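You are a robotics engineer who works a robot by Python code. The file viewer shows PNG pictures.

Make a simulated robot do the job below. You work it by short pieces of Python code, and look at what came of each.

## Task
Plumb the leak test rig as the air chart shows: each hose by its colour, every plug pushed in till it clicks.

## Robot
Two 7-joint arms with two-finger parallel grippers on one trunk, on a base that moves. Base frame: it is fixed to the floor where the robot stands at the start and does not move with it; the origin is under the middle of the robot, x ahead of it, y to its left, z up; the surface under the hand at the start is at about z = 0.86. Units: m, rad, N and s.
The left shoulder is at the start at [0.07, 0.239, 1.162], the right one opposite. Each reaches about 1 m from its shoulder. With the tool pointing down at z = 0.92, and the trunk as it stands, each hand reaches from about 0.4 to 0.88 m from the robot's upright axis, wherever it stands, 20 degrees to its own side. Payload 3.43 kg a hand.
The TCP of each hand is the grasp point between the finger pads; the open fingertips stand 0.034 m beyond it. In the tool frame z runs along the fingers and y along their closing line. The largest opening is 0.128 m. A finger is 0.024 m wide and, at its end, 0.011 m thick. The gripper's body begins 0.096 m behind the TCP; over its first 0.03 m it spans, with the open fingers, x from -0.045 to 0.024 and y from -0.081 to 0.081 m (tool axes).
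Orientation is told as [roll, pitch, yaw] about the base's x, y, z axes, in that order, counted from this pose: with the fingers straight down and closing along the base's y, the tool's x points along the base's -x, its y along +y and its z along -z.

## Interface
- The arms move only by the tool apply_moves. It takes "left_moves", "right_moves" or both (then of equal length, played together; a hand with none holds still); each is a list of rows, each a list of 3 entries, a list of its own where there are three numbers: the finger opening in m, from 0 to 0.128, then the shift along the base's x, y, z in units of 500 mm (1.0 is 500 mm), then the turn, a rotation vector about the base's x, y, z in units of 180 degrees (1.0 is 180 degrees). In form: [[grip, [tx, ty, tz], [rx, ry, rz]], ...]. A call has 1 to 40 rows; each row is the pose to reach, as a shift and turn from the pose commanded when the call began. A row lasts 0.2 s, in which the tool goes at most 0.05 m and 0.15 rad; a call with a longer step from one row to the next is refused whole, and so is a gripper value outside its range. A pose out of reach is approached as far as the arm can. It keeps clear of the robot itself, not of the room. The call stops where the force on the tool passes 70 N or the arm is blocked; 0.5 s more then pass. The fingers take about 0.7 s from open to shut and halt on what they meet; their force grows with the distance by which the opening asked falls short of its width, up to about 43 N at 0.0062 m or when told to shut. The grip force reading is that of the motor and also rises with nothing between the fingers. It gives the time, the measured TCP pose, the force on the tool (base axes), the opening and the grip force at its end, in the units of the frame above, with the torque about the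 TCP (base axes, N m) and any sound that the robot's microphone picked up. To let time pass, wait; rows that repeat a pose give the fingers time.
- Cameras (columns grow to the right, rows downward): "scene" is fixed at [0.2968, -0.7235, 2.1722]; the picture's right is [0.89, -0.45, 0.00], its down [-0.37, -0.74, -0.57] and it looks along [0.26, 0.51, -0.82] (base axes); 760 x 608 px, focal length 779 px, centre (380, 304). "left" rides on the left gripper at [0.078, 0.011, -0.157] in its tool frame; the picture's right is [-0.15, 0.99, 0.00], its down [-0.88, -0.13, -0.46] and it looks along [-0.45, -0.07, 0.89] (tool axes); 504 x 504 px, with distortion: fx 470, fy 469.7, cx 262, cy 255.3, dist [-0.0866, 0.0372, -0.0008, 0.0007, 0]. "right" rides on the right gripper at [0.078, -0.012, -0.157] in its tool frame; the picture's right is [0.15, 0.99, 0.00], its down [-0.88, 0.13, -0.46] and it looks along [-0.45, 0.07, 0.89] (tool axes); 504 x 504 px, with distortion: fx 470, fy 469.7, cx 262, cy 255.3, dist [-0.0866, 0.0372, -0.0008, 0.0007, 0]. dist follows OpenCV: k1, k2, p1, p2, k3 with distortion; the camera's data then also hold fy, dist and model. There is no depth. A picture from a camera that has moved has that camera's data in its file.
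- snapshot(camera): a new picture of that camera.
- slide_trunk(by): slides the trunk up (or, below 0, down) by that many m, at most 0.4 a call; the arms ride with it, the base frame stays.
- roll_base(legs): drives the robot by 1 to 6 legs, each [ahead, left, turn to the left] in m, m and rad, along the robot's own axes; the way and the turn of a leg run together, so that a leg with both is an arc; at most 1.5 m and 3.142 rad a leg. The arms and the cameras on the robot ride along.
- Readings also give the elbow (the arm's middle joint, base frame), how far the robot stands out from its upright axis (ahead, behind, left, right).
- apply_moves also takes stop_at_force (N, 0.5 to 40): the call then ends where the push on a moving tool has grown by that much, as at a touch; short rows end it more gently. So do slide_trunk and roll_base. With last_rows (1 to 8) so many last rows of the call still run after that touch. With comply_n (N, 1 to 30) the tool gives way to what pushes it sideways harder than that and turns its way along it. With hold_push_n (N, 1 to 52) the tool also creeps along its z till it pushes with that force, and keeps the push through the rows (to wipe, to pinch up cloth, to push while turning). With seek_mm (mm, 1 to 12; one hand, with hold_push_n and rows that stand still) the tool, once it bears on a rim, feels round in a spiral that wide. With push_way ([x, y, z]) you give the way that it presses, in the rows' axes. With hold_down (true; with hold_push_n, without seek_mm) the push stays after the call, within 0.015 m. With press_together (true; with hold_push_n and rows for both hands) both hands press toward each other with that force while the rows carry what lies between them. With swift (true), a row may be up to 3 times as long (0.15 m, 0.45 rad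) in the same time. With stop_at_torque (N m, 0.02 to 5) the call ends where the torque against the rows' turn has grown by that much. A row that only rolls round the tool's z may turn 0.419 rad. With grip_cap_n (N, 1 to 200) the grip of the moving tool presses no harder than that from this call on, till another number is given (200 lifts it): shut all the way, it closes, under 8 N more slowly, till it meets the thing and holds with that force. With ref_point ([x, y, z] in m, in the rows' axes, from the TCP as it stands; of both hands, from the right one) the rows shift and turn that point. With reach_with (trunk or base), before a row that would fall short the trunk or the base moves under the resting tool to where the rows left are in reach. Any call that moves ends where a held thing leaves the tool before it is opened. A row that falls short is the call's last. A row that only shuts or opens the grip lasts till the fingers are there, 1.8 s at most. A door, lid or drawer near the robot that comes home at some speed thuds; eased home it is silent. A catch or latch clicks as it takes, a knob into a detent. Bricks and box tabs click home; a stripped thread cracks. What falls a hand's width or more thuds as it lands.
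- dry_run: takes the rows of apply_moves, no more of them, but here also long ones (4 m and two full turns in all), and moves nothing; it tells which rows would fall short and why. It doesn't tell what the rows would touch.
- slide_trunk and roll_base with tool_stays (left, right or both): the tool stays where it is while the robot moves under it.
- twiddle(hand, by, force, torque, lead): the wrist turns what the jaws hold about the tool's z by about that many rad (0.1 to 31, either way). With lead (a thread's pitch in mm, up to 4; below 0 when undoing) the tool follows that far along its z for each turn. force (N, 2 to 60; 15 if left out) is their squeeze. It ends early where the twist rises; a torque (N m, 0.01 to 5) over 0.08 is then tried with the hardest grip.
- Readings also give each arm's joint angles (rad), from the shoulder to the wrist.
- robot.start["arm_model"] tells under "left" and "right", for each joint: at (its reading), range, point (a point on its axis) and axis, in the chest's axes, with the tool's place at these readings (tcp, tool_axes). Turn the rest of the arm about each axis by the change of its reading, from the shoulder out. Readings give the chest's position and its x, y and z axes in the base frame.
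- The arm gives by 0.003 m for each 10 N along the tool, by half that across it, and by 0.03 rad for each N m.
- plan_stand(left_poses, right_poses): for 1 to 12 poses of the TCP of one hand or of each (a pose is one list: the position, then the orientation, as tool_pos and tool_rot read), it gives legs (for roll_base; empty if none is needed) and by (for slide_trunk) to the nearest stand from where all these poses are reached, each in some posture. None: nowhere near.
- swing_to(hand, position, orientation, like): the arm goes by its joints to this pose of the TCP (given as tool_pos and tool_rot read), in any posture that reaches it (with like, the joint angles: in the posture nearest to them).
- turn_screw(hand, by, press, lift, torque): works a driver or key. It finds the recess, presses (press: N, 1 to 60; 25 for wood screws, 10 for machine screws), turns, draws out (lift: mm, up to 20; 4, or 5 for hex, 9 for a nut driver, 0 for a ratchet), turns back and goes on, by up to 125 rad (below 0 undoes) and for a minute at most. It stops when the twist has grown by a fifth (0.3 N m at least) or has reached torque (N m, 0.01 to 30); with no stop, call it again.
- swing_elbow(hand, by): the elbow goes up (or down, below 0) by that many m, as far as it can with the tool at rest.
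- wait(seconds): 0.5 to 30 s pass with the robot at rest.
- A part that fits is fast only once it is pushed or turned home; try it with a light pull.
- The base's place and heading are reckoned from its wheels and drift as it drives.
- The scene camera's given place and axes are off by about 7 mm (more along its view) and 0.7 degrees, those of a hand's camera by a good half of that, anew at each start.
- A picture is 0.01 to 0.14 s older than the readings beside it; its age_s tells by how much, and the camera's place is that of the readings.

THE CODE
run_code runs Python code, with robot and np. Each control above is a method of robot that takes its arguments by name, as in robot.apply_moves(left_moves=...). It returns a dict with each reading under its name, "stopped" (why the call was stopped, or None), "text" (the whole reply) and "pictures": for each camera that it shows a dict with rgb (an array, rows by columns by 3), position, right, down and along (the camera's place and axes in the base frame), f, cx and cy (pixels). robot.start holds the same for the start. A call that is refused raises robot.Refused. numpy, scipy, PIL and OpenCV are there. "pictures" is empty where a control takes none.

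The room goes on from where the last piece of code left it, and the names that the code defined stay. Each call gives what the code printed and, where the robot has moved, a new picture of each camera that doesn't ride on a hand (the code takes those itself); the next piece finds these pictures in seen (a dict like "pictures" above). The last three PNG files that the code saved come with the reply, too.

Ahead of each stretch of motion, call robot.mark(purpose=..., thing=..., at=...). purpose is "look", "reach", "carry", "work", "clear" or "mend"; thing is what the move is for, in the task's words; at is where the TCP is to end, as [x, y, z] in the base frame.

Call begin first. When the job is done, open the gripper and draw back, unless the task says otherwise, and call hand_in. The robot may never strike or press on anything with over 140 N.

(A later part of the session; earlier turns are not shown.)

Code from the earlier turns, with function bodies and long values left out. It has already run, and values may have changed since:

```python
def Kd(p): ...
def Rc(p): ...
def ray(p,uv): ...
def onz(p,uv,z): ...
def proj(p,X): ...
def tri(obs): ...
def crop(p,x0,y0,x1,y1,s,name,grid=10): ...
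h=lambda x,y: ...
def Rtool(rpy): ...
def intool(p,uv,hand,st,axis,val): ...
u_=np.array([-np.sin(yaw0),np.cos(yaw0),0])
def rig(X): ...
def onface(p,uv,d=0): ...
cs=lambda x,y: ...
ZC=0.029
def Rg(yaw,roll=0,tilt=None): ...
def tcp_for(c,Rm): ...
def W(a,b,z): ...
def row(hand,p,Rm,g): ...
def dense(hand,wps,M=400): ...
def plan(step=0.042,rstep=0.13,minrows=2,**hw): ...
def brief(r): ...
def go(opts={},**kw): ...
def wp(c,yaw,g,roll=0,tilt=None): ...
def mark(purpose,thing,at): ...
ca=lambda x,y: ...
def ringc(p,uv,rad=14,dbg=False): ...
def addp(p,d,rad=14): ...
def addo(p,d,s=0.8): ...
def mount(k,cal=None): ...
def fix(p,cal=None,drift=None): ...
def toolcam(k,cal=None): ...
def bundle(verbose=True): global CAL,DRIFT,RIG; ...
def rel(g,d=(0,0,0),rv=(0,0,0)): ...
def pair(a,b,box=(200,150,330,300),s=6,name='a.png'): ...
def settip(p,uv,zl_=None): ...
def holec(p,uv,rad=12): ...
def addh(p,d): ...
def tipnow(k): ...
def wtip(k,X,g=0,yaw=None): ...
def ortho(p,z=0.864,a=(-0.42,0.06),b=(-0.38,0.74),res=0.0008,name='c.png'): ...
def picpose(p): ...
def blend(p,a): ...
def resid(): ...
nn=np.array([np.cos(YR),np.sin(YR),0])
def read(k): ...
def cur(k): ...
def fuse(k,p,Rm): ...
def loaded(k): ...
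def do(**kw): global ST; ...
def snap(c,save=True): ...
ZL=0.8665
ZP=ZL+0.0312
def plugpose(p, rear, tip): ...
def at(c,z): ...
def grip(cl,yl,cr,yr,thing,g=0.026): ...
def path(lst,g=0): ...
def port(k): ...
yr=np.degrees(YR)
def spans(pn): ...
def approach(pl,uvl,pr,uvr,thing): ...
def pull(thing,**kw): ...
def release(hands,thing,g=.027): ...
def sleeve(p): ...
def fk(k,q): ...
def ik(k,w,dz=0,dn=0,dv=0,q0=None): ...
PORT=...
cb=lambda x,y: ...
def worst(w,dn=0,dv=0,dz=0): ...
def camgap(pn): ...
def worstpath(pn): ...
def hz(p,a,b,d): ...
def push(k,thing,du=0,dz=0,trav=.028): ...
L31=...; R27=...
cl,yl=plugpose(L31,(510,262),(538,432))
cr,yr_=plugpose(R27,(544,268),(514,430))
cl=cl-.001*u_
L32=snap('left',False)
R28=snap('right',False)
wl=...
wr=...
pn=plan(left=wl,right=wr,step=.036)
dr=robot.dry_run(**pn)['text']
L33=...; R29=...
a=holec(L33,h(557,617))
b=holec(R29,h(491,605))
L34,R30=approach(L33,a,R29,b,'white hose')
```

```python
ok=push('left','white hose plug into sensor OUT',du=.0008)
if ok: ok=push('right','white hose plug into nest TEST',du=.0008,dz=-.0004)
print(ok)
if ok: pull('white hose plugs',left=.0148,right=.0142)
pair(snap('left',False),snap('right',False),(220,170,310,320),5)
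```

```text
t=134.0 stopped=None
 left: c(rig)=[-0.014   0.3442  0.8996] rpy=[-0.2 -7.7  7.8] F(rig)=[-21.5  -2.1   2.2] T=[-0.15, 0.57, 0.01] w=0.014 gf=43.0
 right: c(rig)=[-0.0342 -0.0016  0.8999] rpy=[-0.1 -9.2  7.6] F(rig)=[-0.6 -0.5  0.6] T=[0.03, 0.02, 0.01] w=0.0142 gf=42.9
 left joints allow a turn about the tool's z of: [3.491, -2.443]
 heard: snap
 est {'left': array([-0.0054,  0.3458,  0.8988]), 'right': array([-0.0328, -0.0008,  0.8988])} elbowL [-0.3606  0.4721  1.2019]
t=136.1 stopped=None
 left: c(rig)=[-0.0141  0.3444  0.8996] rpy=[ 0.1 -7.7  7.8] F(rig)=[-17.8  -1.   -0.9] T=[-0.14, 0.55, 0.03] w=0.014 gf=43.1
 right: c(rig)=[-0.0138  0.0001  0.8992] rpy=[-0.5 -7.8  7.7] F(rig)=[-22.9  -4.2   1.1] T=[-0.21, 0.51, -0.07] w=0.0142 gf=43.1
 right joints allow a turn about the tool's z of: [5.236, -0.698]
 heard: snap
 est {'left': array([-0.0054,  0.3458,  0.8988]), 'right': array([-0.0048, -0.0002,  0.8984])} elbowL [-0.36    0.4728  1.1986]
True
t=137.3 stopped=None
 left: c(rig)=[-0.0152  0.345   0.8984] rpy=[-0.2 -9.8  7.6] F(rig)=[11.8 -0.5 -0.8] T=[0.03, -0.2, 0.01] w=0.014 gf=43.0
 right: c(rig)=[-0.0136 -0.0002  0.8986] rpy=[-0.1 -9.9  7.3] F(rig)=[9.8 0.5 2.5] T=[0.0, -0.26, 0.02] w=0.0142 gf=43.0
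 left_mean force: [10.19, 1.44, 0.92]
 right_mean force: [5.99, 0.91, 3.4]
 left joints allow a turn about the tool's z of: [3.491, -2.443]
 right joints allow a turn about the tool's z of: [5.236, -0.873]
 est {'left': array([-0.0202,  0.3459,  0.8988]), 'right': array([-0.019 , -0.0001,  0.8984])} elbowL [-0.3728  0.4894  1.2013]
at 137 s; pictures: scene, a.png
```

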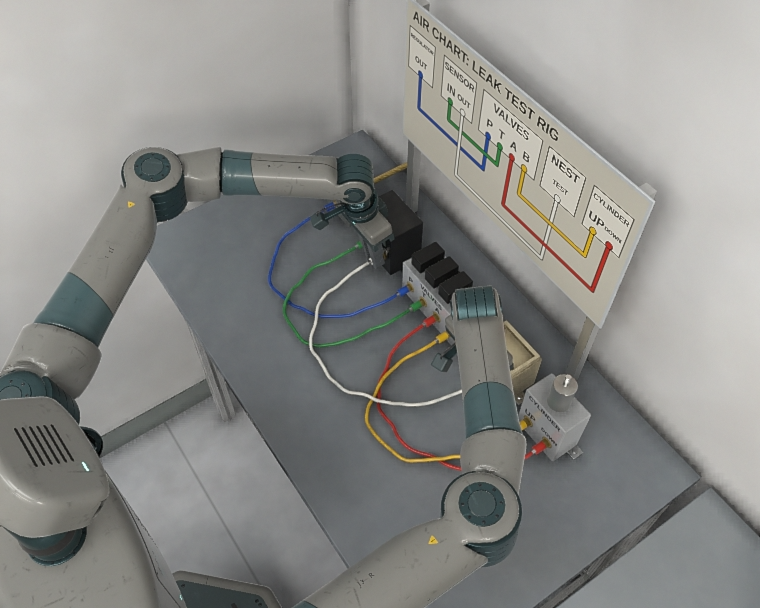

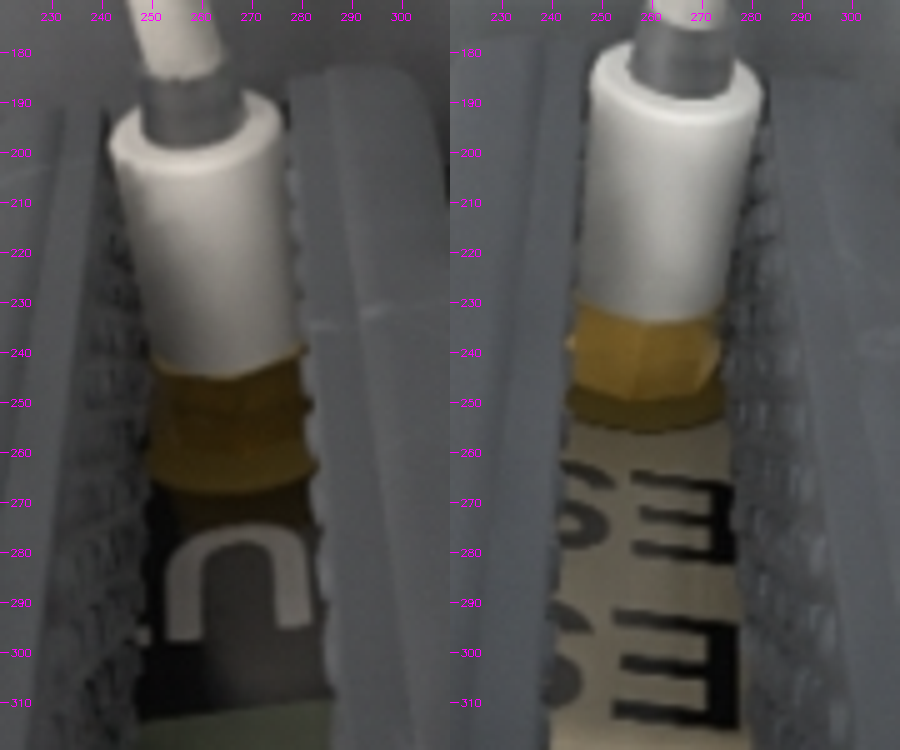

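```python
wl=path([(-.03,.345,.94,yr)],.03)+path([(-.17,.38,1.07,yr)],.128)
wr=path([(-.03,0,.94,yr)],.03)+path([(-.22,-.05,1.09,yr)],.128)
pn=plan(left=wl,right=wr);dr=robot.dry_run(**pn)['text'];print(dr,worstpath(pn))
if dr.startswith('every') and worstpath(pn)<.67:
    release(['left','right'],'white hose',.026)
    mark('clear','white hose',wl[-1][0])
    r=go(left=wl,right=wr)
    snap('left');snap('right');Sf=snap('scene',False);crop(Sf,250,0,670,490,3,'c.png',0)
```

```text
every row is in reach 0.576
t=140.0 stopped=None
 left: c(rig)=[-0.0146  0.3444  0.8989] rpy=[-0.2 -9.6  7.7] F(rig)=[-0.3 -0.8 -0.1] T=[-0.01, -0.02, -0.01] w=0.0263 gf=0.0
 right: c(rig)=[-0.0149 -0.0018  0.8987] rpy=[ 0.1 -9.2  7.3] F(rig)=[-0.4  0.1 -0.1] T=[0.0, 0.0, 0.01] w=0.026 gf=0.1
 left_mean force: [0.25, 0.34, -0.07]
 right_mean force: [-0.17, 0.14, 0.43]
 left joints allow a turn about the tool's z of: [3.491, -2.443]
 right joints allow a turn about the tool's z of: [5.236, -0.698]
 est {'left': array([-0.0186,  0.3455,  0.8989]), 'right': array([-0.0179, -0.0006,  0.8985])} elbowL [-0.3692  0.4866  1.2004]
t=142.6 stopped=None
 left: c(rig)=[-0.1695  0.378   1.0694] rpy=[-0.1 -9.2  7.7] F(rig)=[ 0.1 -0.2  0.3] T=[0.04, 0.01, 0.0] w=0.1282 gf=0.1
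 right: c(rig)=[-0.2201 -0.0483  1.0888] rpy=[-0.2 -8.9  7.7] F(rig)=[-0.3  0.3 -0.2] T=[0.01, -0.01, 0.0] w=0.128 gf=0.1
 left joints allow a turn about the tool's z of: [3.665, -2.269]
 right joints allow a turn about the tool's z of: [5.236, -1.396]
 est {'left': array([-0.1698,  0.3791,  1.0697]), 'right': array([-0.2201, -0.0493,  1.0895])} elbowL [-0.4868  0.5701  1.2707]
at 143 s; pictures: scene, left.png, right.png, c.png
```

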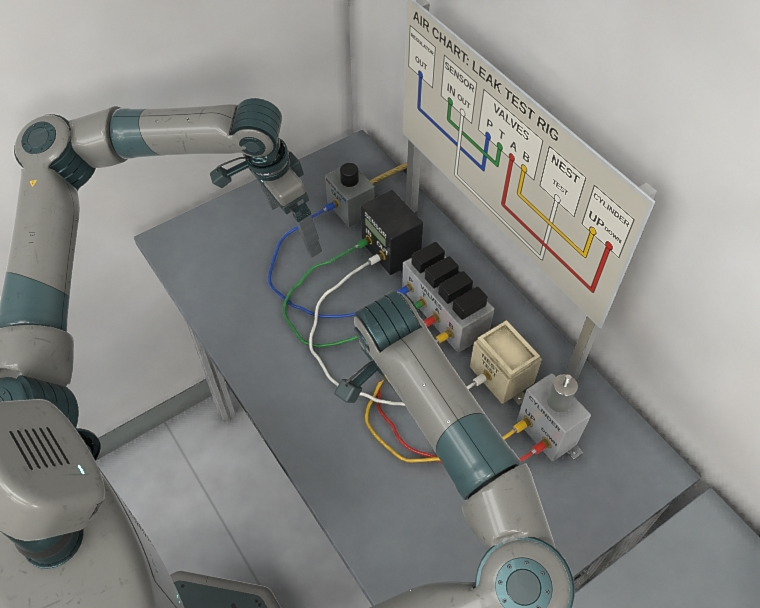

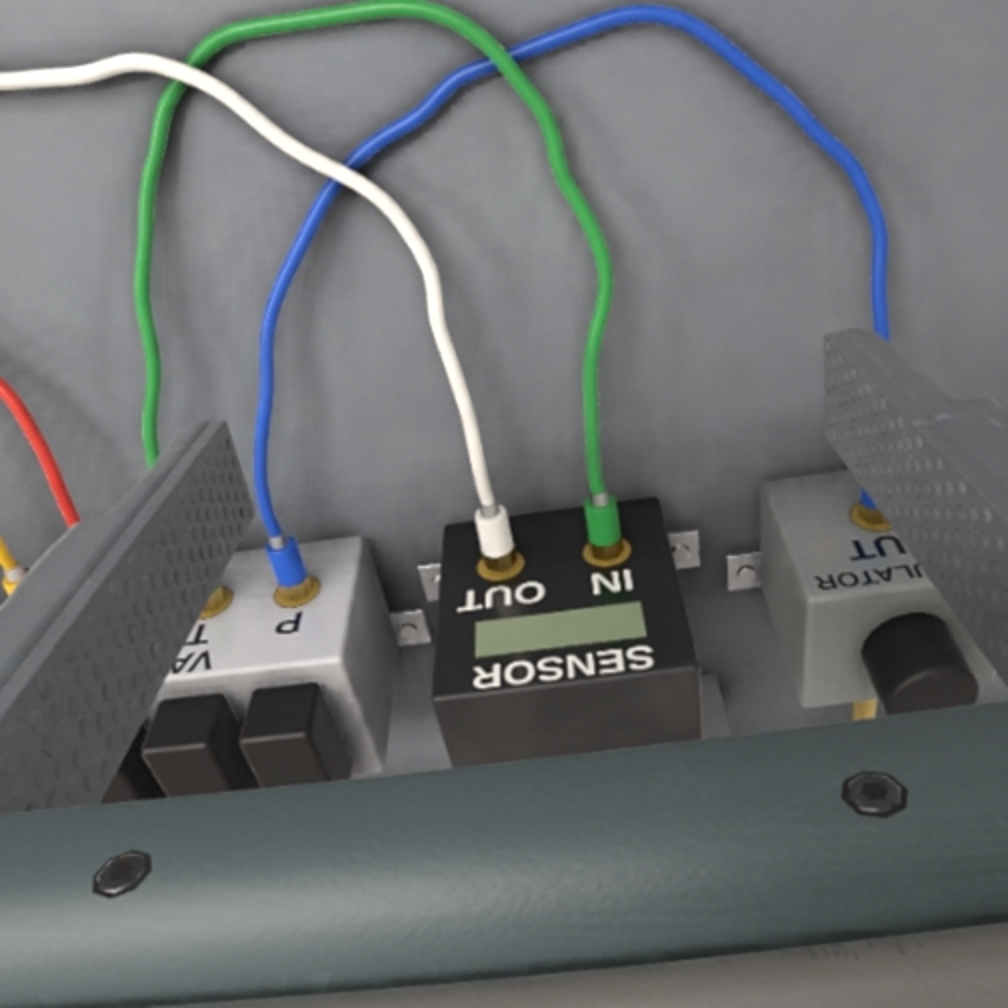

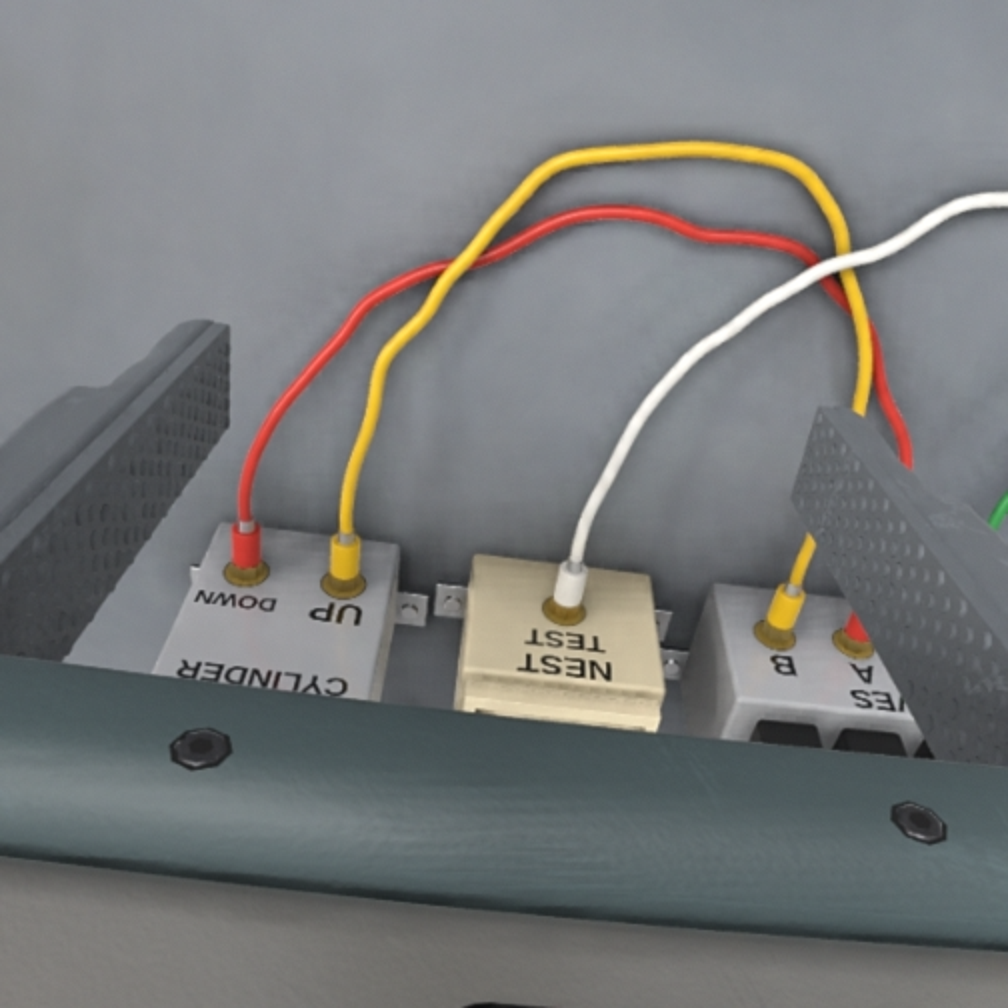

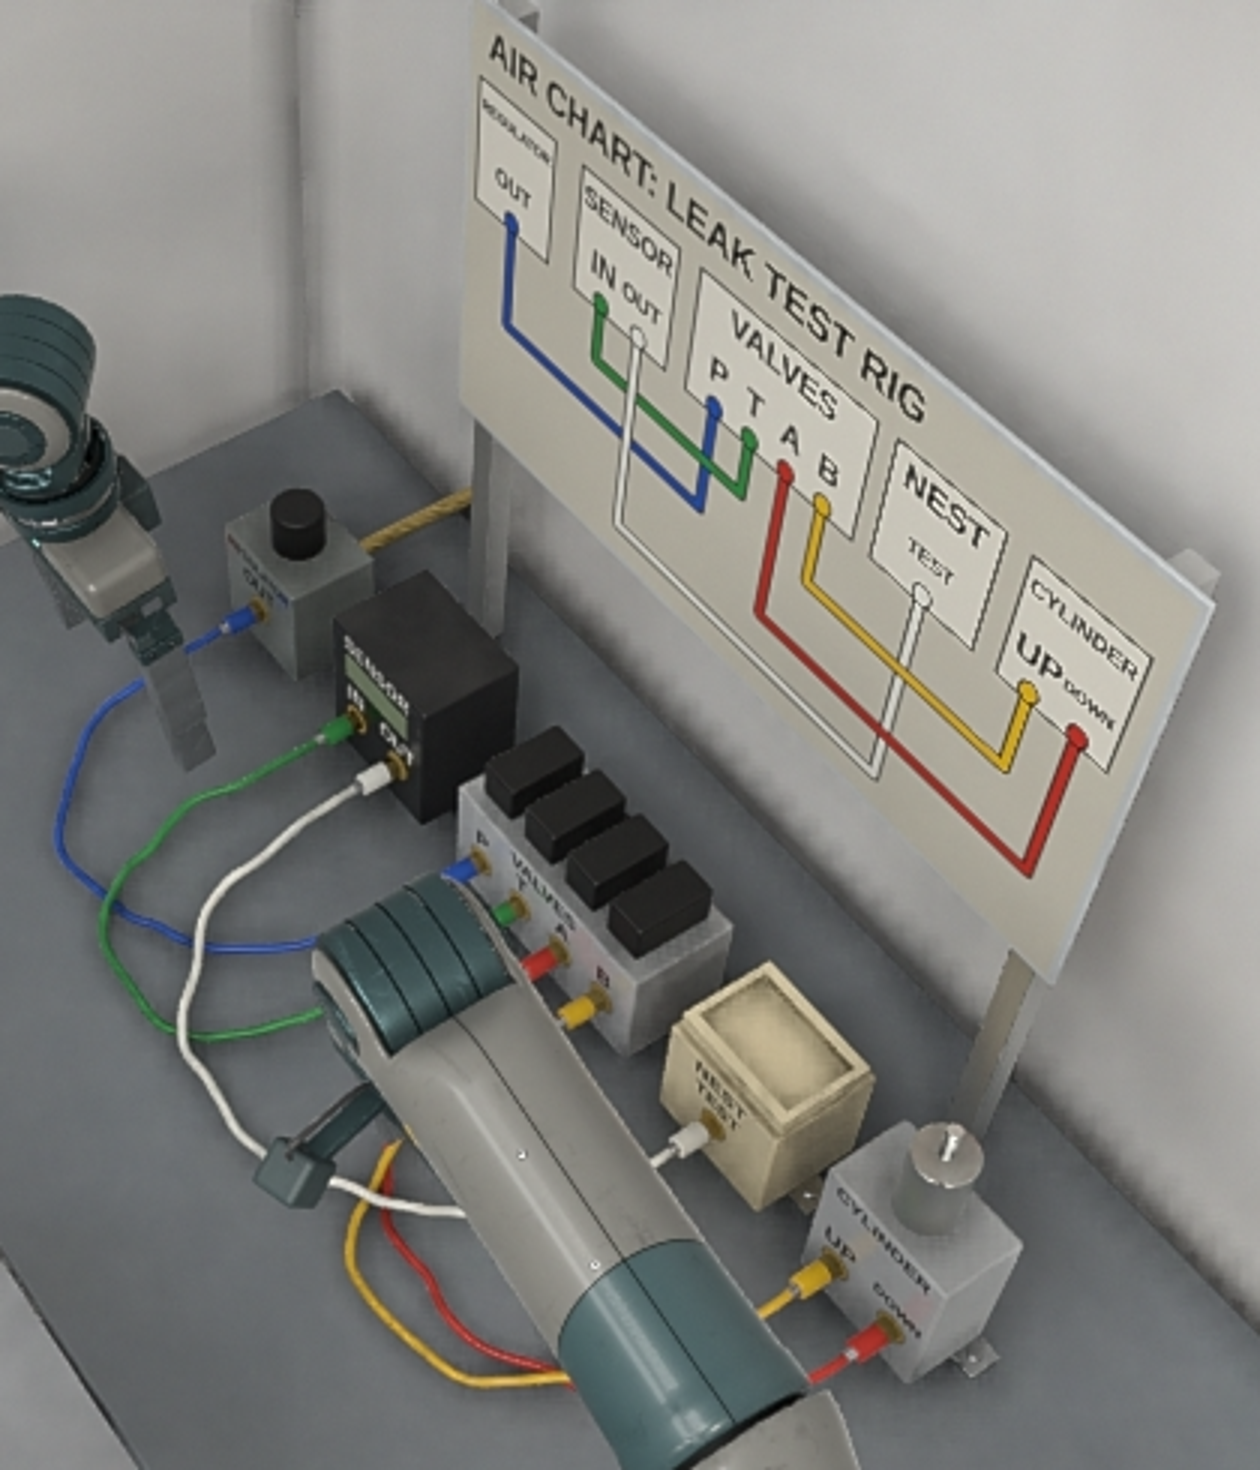

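Request:
hand_in()

```text
Handed in.
```

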